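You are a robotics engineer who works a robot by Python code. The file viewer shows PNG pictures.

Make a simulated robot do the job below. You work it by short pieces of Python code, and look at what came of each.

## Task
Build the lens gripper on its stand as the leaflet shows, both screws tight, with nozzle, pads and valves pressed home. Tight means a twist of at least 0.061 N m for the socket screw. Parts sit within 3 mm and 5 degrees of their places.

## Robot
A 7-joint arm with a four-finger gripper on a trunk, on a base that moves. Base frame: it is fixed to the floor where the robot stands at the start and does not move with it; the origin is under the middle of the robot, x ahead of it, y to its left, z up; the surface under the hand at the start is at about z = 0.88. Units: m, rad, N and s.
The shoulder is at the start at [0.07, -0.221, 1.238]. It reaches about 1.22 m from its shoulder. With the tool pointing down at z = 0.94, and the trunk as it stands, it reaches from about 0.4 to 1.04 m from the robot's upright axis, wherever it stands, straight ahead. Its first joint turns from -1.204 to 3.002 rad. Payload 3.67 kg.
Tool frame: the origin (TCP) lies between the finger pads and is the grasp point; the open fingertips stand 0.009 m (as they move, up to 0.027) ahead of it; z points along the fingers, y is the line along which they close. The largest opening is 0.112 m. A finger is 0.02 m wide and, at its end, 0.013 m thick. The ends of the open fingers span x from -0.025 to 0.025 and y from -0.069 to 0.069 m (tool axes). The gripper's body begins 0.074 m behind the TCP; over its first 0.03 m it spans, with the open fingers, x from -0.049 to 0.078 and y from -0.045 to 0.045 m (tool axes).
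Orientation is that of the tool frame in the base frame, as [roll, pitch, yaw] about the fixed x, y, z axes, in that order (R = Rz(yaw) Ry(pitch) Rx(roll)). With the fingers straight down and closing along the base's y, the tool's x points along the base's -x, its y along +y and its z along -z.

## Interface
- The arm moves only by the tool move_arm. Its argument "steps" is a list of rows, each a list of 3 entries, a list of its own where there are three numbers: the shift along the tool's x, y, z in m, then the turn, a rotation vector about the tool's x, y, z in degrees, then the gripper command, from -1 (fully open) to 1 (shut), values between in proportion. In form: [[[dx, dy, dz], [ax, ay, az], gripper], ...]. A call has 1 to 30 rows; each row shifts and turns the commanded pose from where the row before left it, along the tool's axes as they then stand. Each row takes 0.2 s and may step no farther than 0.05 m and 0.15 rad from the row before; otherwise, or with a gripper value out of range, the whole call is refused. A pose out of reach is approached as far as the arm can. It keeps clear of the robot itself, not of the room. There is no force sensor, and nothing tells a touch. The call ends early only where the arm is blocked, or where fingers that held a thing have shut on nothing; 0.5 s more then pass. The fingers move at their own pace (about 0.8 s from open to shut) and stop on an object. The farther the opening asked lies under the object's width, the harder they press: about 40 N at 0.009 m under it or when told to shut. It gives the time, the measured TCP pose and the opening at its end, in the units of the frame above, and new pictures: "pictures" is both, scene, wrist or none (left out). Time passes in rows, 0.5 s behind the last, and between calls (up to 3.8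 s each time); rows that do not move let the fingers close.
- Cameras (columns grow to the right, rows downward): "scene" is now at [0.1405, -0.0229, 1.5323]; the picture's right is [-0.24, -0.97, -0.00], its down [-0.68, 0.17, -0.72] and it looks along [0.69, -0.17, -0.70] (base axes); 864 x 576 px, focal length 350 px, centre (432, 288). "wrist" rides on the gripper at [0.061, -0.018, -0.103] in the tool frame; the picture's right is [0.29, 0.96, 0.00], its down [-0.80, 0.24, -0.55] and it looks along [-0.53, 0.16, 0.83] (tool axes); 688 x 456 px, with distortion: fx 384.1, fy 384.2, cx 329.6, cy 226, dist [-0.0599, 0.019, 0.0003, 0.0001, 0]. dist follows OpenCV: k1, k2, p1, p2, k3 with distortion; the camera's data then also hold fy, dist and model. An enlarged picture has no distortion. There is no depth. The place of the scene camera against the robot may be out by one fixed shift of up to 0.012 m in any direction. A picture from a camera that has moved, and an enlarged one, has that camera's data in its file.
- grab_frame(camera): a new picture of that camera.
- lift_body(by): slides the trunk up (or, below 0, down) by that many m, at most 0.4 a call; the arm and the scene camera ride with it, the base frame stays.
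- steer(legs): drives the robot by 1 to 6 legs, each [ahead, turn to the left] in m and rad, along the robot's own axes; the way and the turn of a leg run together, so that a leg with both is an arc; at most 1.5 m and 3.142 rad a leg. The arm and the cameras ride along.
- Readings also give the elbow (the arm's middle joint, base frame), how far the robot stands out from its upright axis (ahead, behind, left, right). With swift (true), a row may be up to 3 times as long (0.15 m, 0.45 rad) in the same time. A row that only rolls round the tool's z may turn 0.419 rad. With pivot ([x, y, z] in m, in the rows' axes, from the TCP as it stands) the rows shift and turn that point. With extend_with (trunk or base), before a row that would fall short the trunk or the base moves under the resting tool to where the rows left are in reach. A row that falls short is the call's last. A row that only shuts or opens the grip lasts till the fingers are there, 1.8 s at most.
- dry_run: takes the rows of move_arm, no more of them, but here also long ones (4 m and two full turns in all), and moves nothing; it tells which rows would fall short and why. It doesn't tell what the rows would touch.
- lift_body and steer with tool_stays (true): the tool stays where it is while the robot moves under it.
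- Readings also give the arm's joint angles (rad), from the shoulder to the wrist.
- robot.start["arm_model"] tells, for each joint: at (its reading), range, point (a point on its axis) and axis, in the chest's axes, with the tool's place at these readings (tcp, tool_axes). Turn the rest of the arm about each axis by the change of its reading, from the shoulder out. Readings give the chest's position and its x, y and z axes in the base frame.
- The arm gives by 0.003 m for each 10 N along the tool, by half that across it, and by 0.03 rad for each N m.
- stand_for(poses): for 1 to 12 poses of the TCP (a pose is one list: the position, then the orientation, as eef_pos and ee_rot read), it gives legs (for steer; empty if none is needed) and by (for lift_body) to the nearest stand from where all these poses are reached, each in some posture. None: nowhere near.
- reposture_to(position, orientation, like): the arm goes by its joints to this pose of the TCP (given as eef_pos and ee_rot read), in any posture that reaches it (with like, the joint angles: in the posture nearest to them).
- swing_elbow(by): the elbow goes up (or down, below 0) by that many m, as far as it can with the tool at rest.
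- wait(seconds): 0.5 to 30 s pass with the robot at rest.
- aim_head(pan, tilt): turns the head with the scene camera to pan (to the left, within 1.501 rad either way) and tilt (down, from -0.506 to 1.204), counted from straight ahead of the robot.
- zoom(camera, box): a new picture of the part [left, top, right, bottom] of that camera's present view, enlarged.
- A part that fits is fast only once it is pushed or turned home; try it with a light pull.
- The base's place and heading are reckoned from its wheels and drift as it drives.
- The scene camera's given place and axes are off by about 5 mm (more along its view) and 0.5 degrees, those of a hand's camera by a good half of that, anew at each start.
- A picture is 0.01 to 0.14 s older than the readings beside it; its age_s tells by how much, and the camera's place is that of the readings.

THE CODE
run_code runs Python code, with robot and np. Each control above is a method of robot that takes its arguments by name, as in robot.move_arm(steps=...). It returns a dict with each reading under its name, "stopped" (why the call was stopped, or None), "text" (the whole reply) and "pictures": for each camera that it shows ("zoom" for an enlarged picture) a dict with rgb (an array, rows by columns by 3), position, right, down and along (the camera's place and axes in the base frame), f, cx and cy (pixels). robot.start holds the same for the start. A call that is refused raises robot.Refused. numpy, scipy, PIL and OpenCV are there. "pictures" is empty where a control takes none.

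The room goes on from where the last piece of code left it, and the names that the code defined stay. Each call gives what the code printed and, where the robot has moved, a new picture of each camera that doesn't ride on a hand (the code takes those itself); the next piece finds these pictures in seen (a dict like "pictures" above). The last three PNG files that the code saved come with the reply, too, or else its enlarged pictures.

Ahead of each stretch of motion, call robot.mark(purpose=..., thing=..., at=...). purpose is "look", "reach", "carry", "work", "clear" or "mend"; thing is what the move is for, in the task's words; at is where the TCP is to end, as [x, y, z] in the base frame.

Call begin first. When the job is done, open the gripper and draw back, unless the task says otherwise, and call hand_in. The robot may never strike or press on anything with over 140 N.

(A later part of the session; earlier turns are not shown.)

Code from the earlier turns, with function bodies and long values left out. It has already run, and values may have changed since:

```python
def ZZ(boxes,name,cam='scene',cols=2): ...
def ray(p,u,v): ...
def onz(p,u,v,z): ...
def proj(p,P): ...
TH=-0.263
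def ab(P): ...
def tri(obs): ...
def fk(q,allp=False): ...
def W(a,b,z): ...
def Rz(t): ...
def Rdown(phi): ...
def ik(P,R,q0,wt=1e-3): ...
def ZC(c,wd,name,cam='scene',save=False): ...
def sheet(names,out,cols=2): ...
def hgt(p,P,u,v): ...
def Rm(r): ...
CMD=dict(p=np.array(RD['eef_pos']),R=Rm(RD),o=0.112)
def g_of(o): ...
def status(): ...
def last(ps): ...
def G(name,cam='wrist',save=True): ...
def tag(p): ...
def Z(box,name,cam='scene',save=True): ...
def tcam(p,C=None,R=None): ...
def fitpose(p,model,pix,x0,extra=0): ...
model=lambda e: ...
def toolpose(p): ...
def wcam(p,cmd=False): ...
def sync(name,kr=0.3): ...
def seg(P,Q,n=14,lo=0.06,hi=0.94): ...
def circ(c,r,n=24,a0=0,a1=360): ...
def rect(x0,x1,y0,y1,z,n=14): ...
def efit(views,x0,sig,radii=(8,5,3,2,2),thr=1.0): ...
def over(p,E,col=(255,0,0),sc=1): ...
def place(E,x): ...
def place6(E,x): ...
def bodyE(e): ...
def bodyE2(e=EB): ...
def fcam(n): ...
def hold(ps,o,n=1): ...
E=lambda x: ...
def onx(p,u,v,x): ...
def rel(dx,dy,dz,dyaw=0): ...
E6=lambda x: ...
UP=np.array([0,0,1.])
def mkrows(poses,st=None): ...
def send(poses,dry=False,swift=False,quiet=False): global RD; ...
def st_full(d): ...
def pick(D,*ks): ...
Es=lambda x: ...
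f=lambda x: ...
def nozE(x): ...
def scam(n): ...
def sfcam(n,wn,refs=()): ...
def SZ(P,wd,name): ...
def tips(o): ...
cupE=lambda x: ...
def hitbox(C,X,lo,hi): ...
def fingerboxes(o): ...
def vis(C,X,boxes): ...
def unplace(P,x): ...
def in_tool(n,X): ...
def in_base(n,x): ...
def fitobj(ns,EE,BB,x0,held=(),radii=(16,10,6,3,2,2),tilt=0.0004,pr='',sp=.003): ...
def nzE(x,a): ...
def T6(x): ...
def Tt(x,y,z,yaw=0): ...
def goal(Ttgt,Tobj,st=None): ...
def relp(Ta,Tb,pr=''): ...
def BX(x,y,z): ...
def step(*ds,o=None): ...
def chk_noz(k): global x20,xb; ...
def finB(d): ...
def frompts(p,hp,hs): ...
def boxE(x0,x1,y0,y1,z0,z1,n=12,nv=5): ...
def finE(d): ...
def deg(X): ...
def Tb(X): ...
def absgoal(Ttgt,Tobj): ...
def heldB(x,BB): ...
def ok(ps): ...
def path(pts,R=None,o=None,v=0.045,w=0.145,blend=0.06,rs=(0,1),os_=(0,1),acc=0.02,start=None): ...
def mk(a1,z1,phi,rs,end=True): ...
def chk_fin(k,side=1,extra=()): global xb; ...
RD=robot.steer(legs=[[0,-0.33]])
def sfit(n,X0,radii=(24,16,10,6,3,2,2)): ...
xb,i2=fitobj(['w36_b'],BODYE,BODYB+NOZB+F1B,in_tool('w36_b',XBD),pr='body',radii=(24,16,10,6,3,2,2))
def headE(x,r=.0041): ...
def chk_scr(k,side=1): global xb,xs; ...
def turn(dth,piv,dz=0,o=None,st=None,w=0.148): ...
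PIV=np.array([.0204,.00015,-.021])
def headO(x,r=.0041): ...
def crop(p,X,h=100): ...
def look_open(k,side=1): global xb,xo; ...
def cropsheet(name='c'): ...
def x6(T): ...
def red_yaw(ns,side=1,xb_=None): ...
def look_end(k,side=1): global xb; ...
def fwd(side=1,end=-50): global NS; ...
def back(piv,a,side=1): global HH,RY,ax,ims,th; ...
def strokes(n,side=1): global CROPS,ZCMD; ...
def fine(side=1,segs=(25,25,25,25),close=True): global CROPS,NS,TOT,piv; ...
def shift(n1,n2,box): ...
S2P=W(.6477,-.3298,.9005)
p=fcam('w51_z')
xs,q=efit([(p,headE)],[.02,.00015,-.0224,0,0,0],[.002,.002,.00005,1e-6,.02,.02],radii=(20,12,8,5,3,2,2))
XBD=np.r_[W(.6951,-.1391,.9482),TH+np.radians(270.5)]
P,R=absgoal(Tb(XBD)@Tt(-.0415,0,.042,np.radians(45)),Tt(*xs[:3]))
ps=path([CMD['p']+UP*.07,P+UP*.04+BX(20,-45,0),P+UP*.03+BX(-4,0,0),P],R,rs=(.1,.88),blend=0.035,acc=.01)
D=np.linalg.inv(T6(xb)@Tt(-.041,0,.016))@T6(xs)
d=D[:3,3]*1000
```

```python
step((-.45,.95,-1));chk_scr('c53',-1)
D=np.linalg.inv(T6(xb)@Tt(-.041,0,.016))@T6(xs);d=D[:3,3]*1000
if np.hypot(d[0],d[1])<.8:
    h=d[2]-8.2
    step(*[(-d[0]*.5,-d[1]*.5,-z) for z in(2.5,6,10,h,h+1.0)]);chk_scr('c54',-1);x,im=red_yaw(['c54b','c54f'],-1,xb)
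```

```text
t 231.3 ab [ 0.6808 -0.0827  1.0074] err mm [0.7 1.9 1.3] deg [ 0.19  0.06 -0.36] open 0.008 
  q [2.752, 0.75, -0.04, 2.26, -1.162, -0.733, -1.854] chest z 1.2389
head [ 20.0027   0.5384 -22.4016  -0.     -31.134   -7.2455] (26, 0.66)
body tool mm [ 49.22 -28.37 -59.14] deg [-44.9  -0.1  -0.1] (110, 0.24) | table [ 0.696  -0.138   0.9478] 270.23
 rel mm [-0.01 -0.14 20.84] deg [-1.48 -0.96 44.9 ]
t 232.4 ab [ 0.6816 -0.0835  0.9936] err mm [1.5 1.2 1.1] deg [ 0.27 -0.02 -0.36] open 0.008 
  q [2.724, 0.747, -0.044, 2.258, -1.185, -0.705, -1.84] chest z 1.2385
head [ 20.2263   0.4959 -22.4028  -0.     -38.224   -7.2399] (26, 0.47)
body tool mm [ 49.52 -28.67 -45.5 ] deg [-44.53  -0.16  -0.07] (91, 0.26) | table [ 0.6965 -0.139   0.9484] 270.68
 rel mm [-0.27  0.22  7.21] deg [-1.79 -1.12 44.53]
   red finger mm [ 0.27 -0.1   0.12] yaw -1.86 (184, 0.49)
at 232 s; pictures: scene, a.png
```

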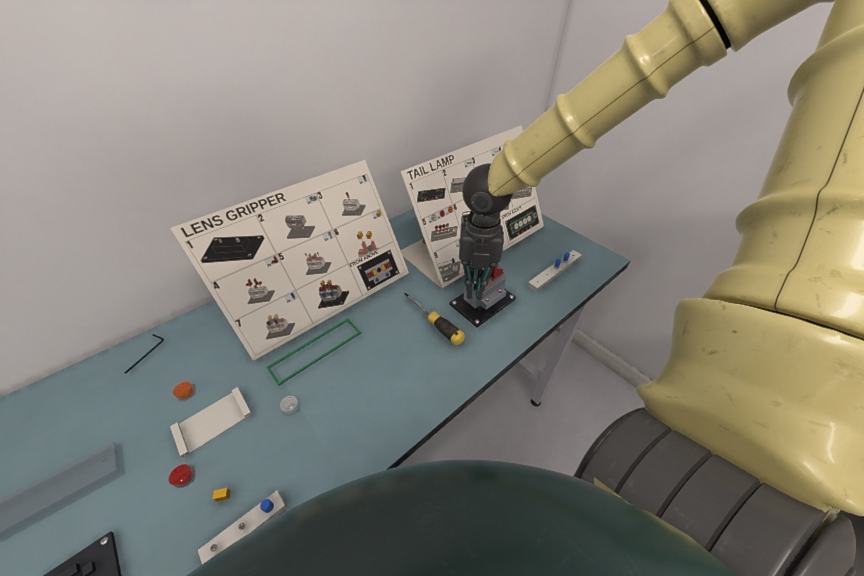

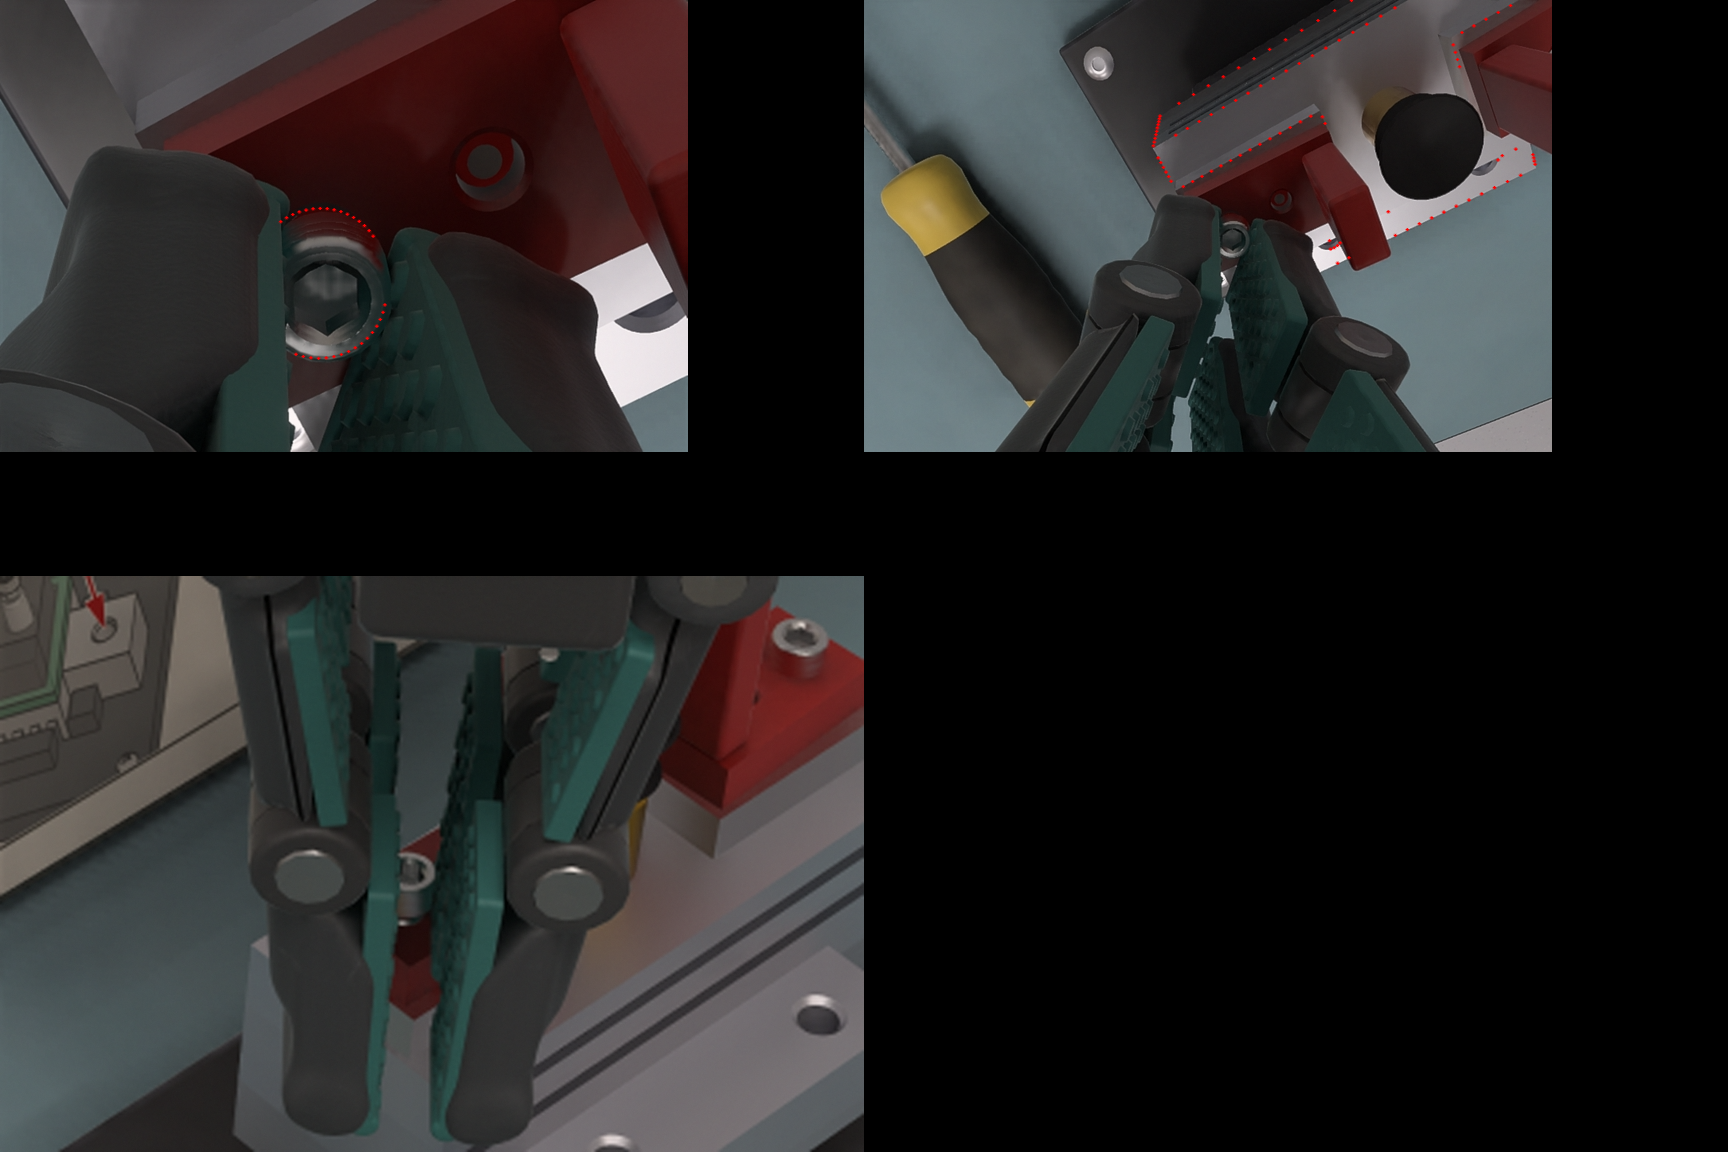

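```python
robot.mark(purpose='work',thing='socket screw',at=list(CMD['p']))
piv=np.array([.0203,.00015,-.022]);th=44.5;NS=101;HH=.008
send(turn(-94.5,piv,dz=-.0002));y,t_,im=look_end('E101',-1);CROPS=[crop(fcam('c54f'),piv),crop(fcam('E101f'),piv)]
ps=hold([],.014,2);tr=turn(100,piv,dz=.0015,st=last(ps));n=len(tr)
ps+=[(p+UP*.0018*min(1,(n-1-i)/4),R,o) for i,(p,R,o) in enumerate(tr)];send(ps)
HH=.0078
ax,th,ims=look_open('o101',-1);CROPS.append(crop(fcam('o101f'),xo[:3]));x,im=red_yaw(['o101b','o101f'],-1,xb)
cropsheet();SZ(XBD[:3]+BX(-41,0,25),30,'os');sheet([ims[0],im[0],'os'],'a')
```

```text
t 235.2 ab [ 0.7114 -0.0845  0.9933] err mm [1.4 0.9 1. ] deg [-0.1   0.06 -0.52] open 0.008 
  q [2.639, 0.414, -0.164, 2.197, -0.679, -0.445, -0.586] chest z 1.2385
body tool mm [ 47.22  31.1  -45.55] deg [48.94 -0.08  0.12] (119, 0.24) | table [ 0.6953 -0.1387  0.9483] 269.41
  axis [ 20.33   0.21 -29.45] theta -48.9
   red finger mm [ 0.2   0.09 -0.25] yaw -2.63 (216, 0.46)
t 238.7 ab [ 0.6799 -0.086   0.9941] err mm [1.1 0.1 0.3] deg [ 0.12 -0.09 -0.25] open 0.014 
  q [2.73, 0.777, -0.03, 2.258, -1.21, -0.738, -1.922] chest z 1.2383
body tool mm [ 45.17 -31.46 -46.46] deg [-50.53  -0.11   0.07] (97, 0.23) | table [ 0.6966 -0.1384  0.9474] 270.25
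  axis [ 19.13   0.22 -30.49] theta 50.5 head [ 19.36   0.29 -22.69] (25, 0.43)
   red finger mm [ 0.21  0.02 -0.15] yaw -2.15 (205, 0.27)
at 239 s; pictures: scene, c.png, a.png
```

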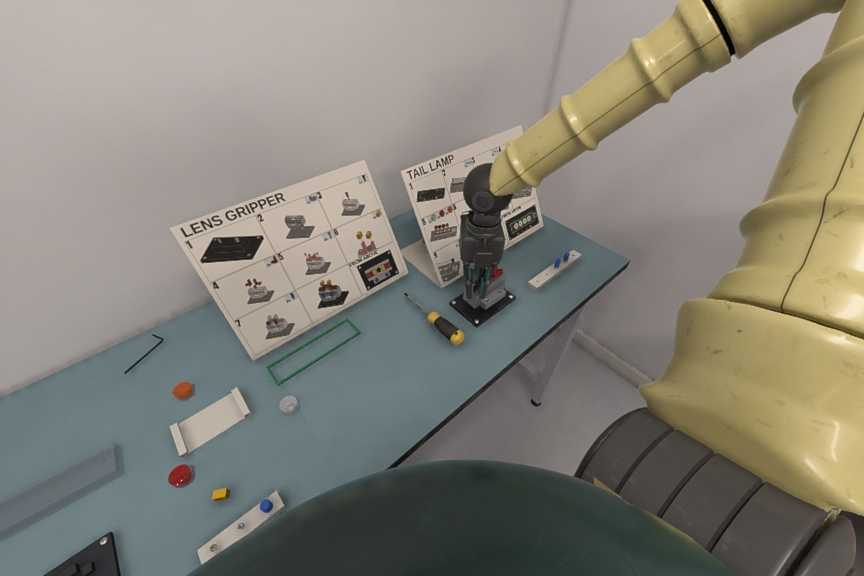

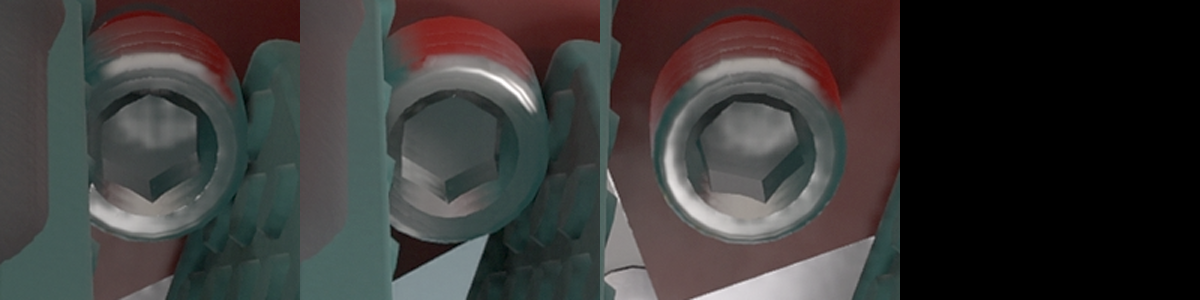

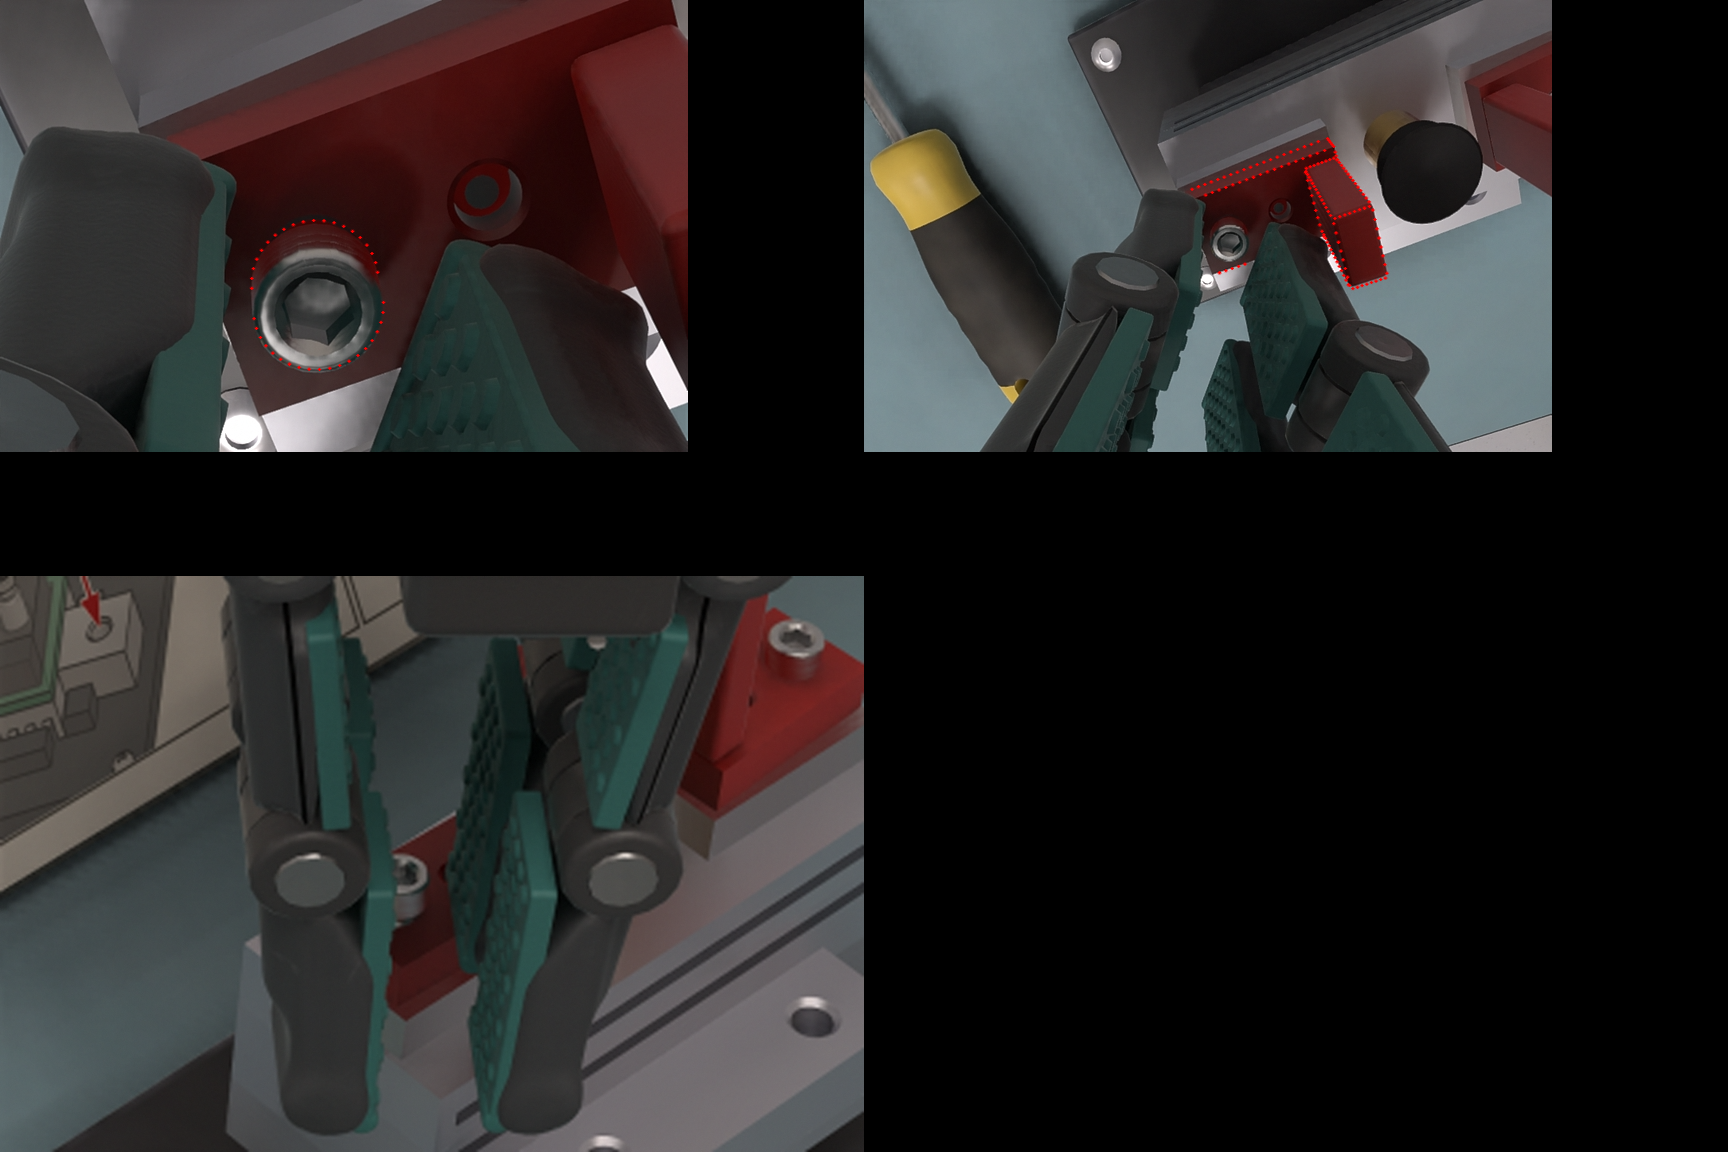

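```python
XBD=np.r_[W(.6957,-.1388,.948),TH+np.radians(270.2)]
PIV[0]=.0206
ZCMD=CMD['p'][2]
strokes(5,-1)
```

```text
stroke 102 open 0.008 z 0.9934
body tool mm [ 45.48  32.29 -45.87] deg [51.59 -0.23 -0.04] (136, 0.24) | table [ 0.6962 -0.1389  0.9483] 271.55
  axis [ 20.     0.23 -29.75] theta -51.6
   red finger mm [ 0.12  0.07 -0.1 ] yaw -2.45 (221, 0.3)
body tool mm [ 46.4  -31.5  -46.67] deg [-47.95  -0.3   -0.1 ] (95, 0.01) | table [ 0.6952 -0.1395  0.9476] 272.27
  axis [ 18.92  -0.97 -30.87] theta 47.9 head [ 19.03  -0.99 -23.29] (34, 0.72)
   red finger mm [ 0.19  0.05 -0.04] yaw -2.13 (203, 0.26)
Traceback (most recent call last):
  File "code108", line 4, in <module>
    strokes(5,-1)
    ~~~~~~~^^^^^^
  File "code93", line 7, in strokes
    back(*fwd(side),side)
    ~~~~^^^^^^^^^^^^^^^^^
  File "code91", line 17, in back
    assert np.linalg.norm(ax[:2]-PIV[:2])<.002 and abs(ax[2]+.030)<.0025 and abs(th-50)<3
           ^^^^^^^^^^^^^^^^^^^^^^^^^^^^^^^^^^^^^^^^^^^^^^^^^^^^^^^^^^^^^^^^^^^^^^^^^^^^^^
AssertionError
at 246 s; pictures: scene, 669_zoom.png, 672_zoom.png, 673_zoom.png
```

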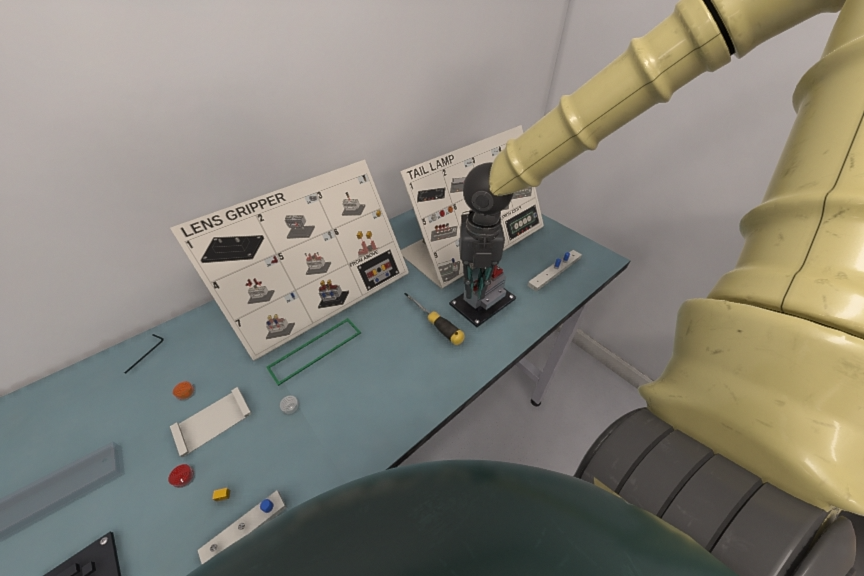

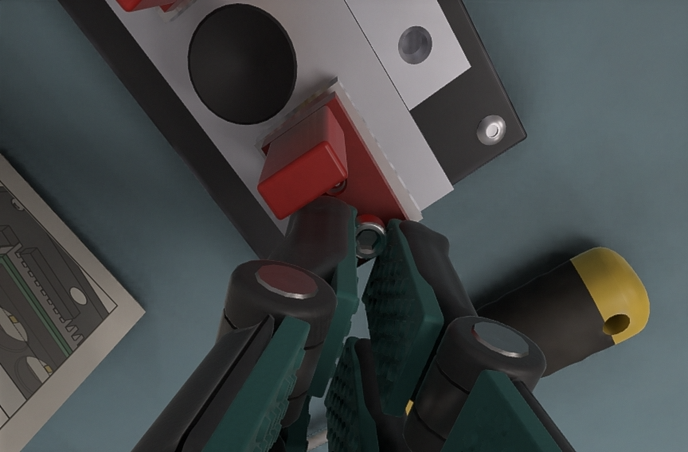

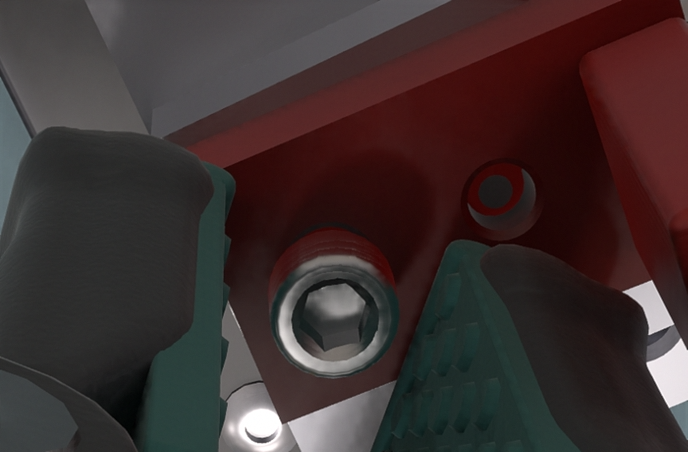

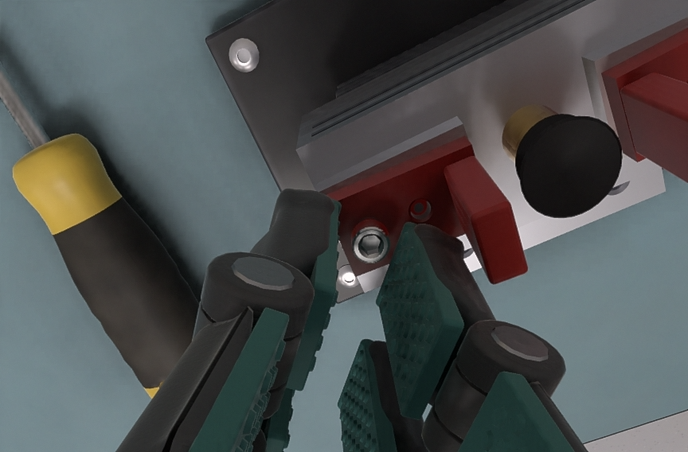

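```python
import inspect
def back(piv,a,side=1):
    global ax,th,ims,HH,RY
    ps=hold([],.014,2);tr=turn(a+50-th,piv,dz=.0002,st=last(ps));n=len(tr)
    ps+=[(p+UP*.0012*min(1,(n-1-i)/3),R,o) for i,(p,R,o) in enumerate(tr)];send(ps,quiet=True)
    HH=max(.005,HH-.0008*a/360)
    ax,th,ims=look_open('o%d'%NS,side);CROPS.append(crop(fcam('o%df'%NS),xo[:3]));x,im=red_yaw(['o%db'%NS,'o%df'%NS],side,xb);ims[1]=im[0];RY=np.degrees(x[3])
    print('   body in base',in_base('o%db'%NS,xb)[:3].round(4),np.degrees(in_base('o%db'%NS,xb)[3]-TH)%360)
    assert np.linalg.norm(ax[:2]-PIV[:2])<.0027 and abs(ax[2]+.030)<.0025 and abs(th-50)<4
robot.mark(purpose='work',thing='left socket screw',at=list(map(float,CMD['p'])))
strokes(2,-1)
```

```text
stroke 103 open 0.0086 z 0.9952
body tool mm [ 45.81  31.32 -46.3 ] deg [49.29 -0.18 -0.01] (146, 0.25) | table [ 0.6957 -0.1394  0.9483] 271.41
  axis [ 19.07   0.29 -30.2 ] theta -49.3
   red finger mm [ 0.31 -0.01 -0.12] yaw -2.64 (218, 0.48)
body tool mm [ 46.31 -30.65 -45.29] deg [-50.75   0.05  -0.18] (97, 0.25) | table [ 0.696  -0.1386  0.9483] 271.48
  axis [ 20.32   1.08 -29.35] theta 50.7 head [ 20.32   1.13 -21.99] (38, 0.27)
   red finger mm [ 0.4  -0.2  -0.07] yaw -2.07 (204, 0.26)
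   body in base [ 0.636  -0.3148  0.9483] 271.47836966263606
stroke 104 open 0.0078 z 0.9947
body tool mm [ 47.61  31.43 -45.21] deg [49.64  0.08 -0.02] (115, 0.25) | table [ 0.6962 -0.139   0.9489] 271.0
  axis [ 21.06   0.17 -29.26] theta -49.6
   red finger mm [ 0.27 -0.18 -0.27] yaw -2.4 (218, 0.45)
body tool mm [ 47.19 -30.85 -45.75] deg [-50.12  -0.     0.06] (99, 0.22) | table [ 0.6961 -0.1376  0.9483] 271.03
  axis [ 20.92   0.61 -29.72] theta 50.1 head [ 20.91   0.64 -22.59] (40, 0.24)
   red finger mm [ 0.5  -0.16 -0.24] yaw -1.71 (204, 0.42)
   body in base [ 0.6364 -0.3138  0.9483] 271.03135286466664
t 259.8 ab [ 0.678  -0.0837  0.9939] err mm [0.6 1.6 0.2] deg [-0.03  0.02 -0.68] open 0.0143 
  q [2.731, 0.792, -0.024, 2.264, -1.227, -0.752, -1.915] chest z 1.2385
at 260 s; pictures: scene, c.png, a.png
```

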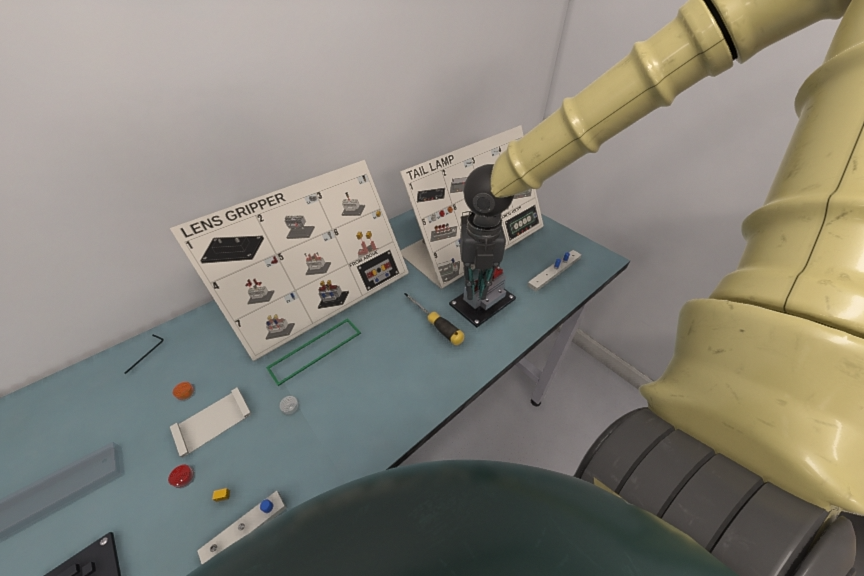

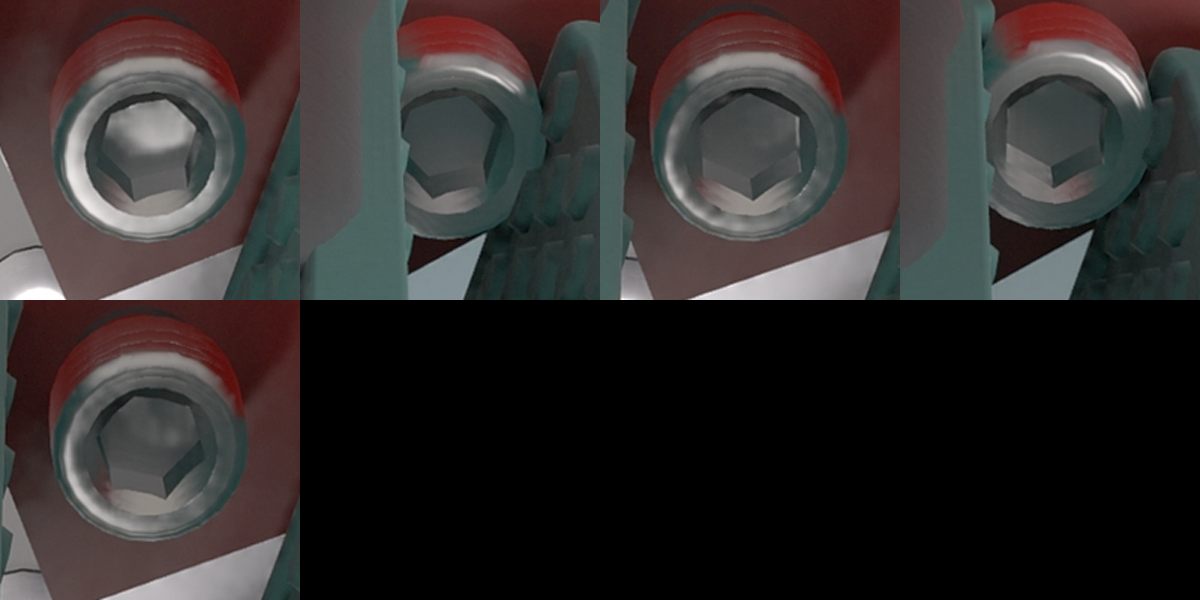

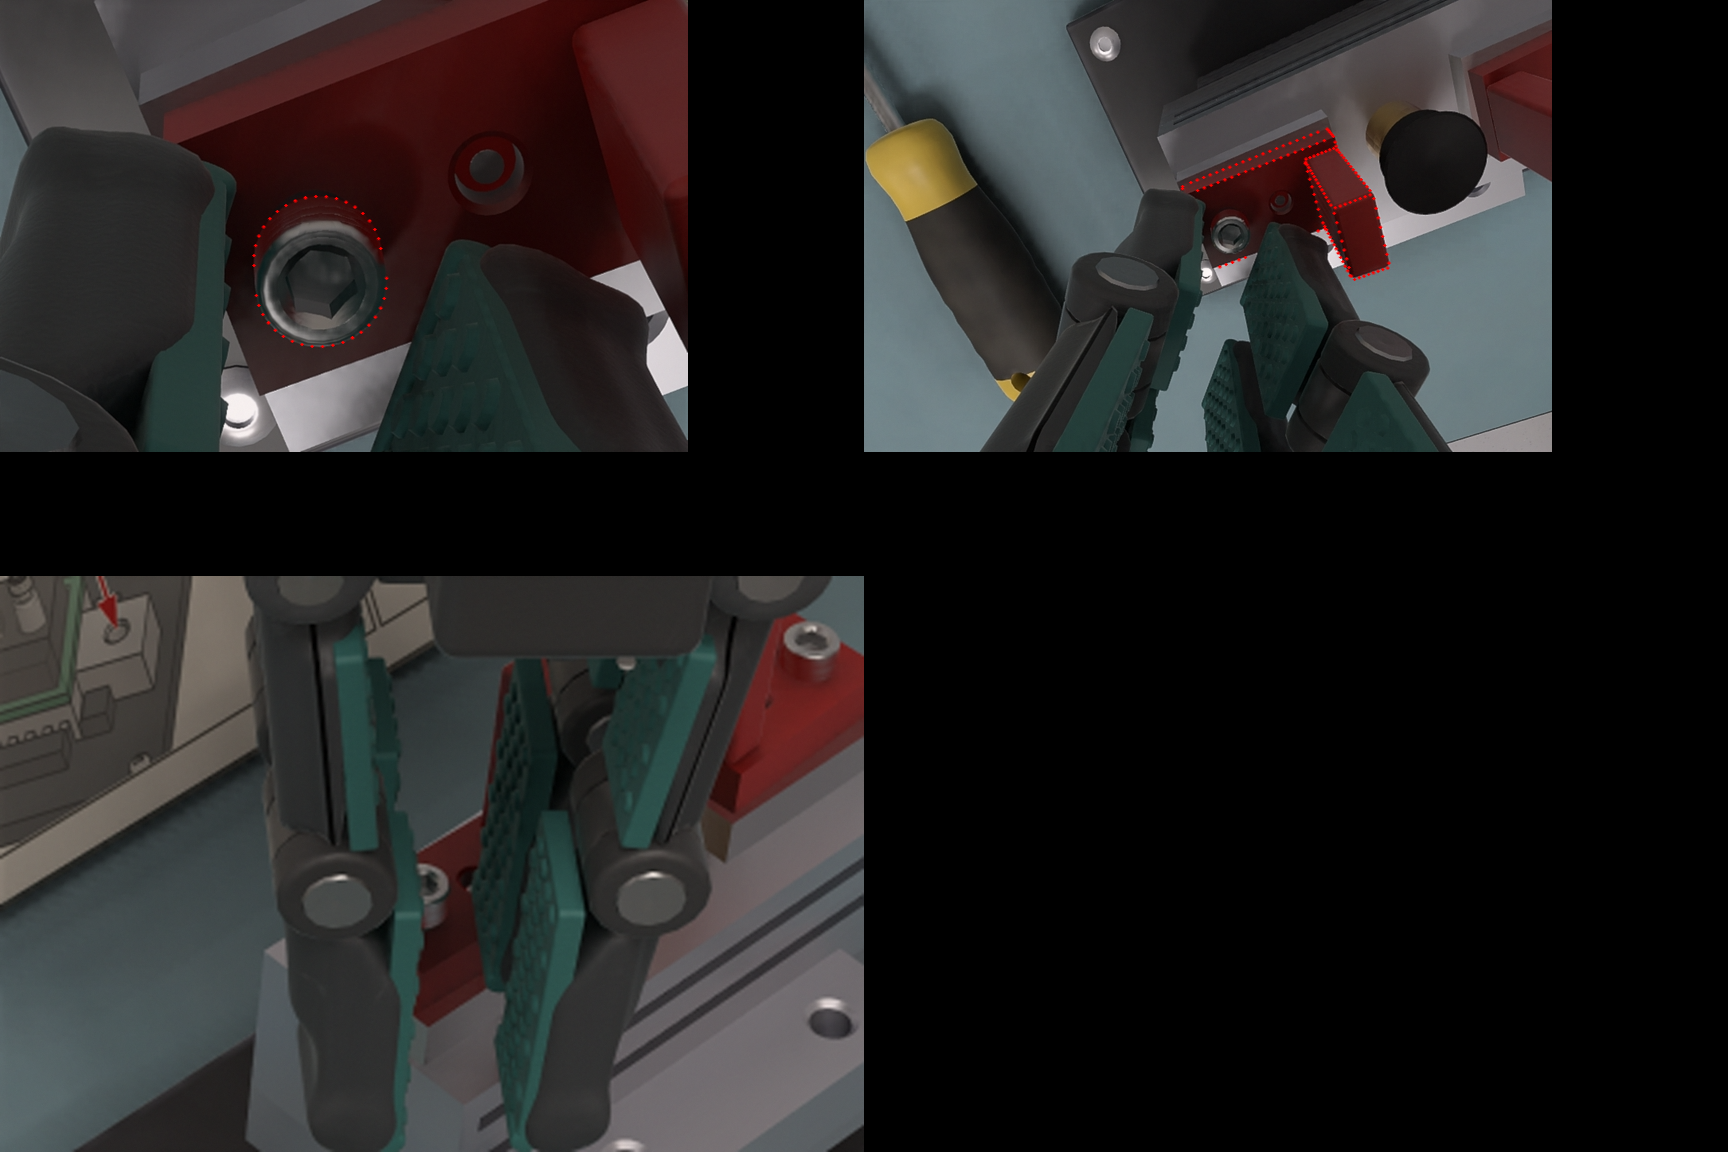

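```python
strokes(5,-1)
ZC((318,258),70,'lf5','scene');ZC((368,240),70,'lf6','scene');ZC((378,272),70,'lf9','scene');ZC((332,292),70,'lf8','scene');sheet(['lf5','lf6','lf8','lf9'],'b')
```

```text
stroke 105 open 0.0071 z 0.9942
body tool mm [ 49.3   30.58 -46.38] deg [47.8  -0.21 -0.21] (118, 0.24) | table [ 0.694  -0.1386  0.9476] 268.99
  axis [ 21.71   0.26 -30.38] theta -47.8
   red finger mm [ 0.26  0.08 -0.26] yaw -2.96 (218, 0.5)
body tool mm [ 47.96 -31.32 -46.21] deg [-49.83  -0.01   0.11] (106, 0.24) | table [ 0.6957 -0.1382  0.9482] 271.24
  axis [ 21.54   0.01 -30.17] theta 49.8 head [ 21.52  -0.01 -23.26] (40, 0.24)
   red finger mm [ 0.34 -0.19 -0.18] yaw -1.72 (204, 0.42)
   body in base [ 0.6358 -0.3143  0.9482] 271.2363547826358
stroke 106 open 0.0073 z 0.9959
body tool mm [ 48.82  30.91 -46.59] deg [48.52  0.04  0.36] (115, 0.2) | table [ 0.695  -0.1384  0.949 ] 269.78
  axis [ 21.76   0.18 -30.44] theta -48.5
   red finger mm [ 0.32 -0.27 -0.1 ] yaw -2.04 (217, 0.43)
body tool mm [ 47.96 -33.06 -46.34] deg [-50.45  -0.19   0.05] (104, 0.23) | table [ 0.6953 -0.1397  0.9484] 270.79
  axis [ 21.87  -1.39 -30.42] theta 50.5 head [ 21.87  -1.37 -23.73] (40, 0.21)
   red finger mm [ 0.32 -0.13 -0.42] yaw -1.74 (197, 0.3)
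   body in base [ 0.6351 -0.3156  0.9484] 270.7912446744788
stroke 107 open 0.0071 z 0.9945
body tool mm [ 48.48  31.49 -45.78] deg [49.61  0.22 -0.14] (120, 0.23) | table [ 0.6943 -0.139   0.9484] 270.55
  axis [ 21.87   0.21 -29.96] theta -49.6
   red finger mm [ 0.37 -0.18 -0.26] yaw -1.99 (228, 0.43)
body tool mm [ 48.46 -31.65 -46.21] deg [-49.02  -0.14  -0.04] (98, 0.03) | table [ 0.6966 -0.1393  0.9481] 271.78
  axis [ 21.57  -0.66 -30.3 ] theta 49.0 head [ 21.55  -0.72 -23.84] (40, 0.25)
   red finger mm [ 0.46 -0.18 -0.07] yaw -1.49 (205, 0.28)
   body in base [ 0.6364 -0.3156  0.9481] 271.78297480151315
stroke 108 open 0.0075 z 0.9949
body tool mm [ 49.29  30.76 -45.74] deg [48.35 -0.14 -0.09] (114, 0.25) | table [ 0.6958 -0.1397  0.9486] 270.29
  axis [ 22.01   0.17 -29.71] theta -48.3
   red finger mm [ 0.44 -0.19 -0.16] yaw -1.67 (228, 0.42)
body tool mm [ 46.22 -32.92 -47.22] deg [-51.54  -0.14  -0.12] (106, 0.24) | table [ 0.6953 -0.1383  0.9468] 270.57
  axis [ 20.68  -0.77 -31.35] theta 51.5 head [ 20.71  -0.79 -25.1 ] (40, 0.24)
   red finger mm [ 0.5  -0.18 -0.08] yaw -1.43 (205, 0.38)
   body in base [ 0.6355 -0.3143  0.9468] 270.57141087893706
stroke 109 open 0.0086 z 0.9952
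body tool mm [ 48.13  30.89 -46.22] deg [48.45  0.02 -0.23] (133, 0.24) | table [ 0.6939 -0.1388  0.9491] 268.84
  axis [ 20.87   0.2  -30.34] theta -48.4
   red finger mm [ 0.5  -0.15 -0.39] yaw -1.98 (229, 0.47)
body tool mm [ 48.19 -30.28 -45.8 ] deg [-48.74  -0.11  -0.08] (96, 0.22) | table [ 0.6953 -0.1387  0.948 ] 271.12
  axis [ 21.13   0.57 -29.89] theta 48.7 head [ 21.14   0.59 -23.87] (40, 0.24)
   red finger mm [ 0.61 -0.17 -0.12] yaw -1.32 (196, 0.28)
   body in base [ 0.6353 -0.3147  0.948 ] 271.1214251184396
t 294.9 ab [ 0.6773 -0.084   0.9943] err mm [-0.8  3.3  1.2] deg [ 0.06  0.02 -0.92] open 0.014 
  q [2.733, 0.815, -0.012, 2.264, -1.239, -0.775, -1.885] chest z 1.2377
at 295 s; pictures: scene, c.png, a.png, b.png
```

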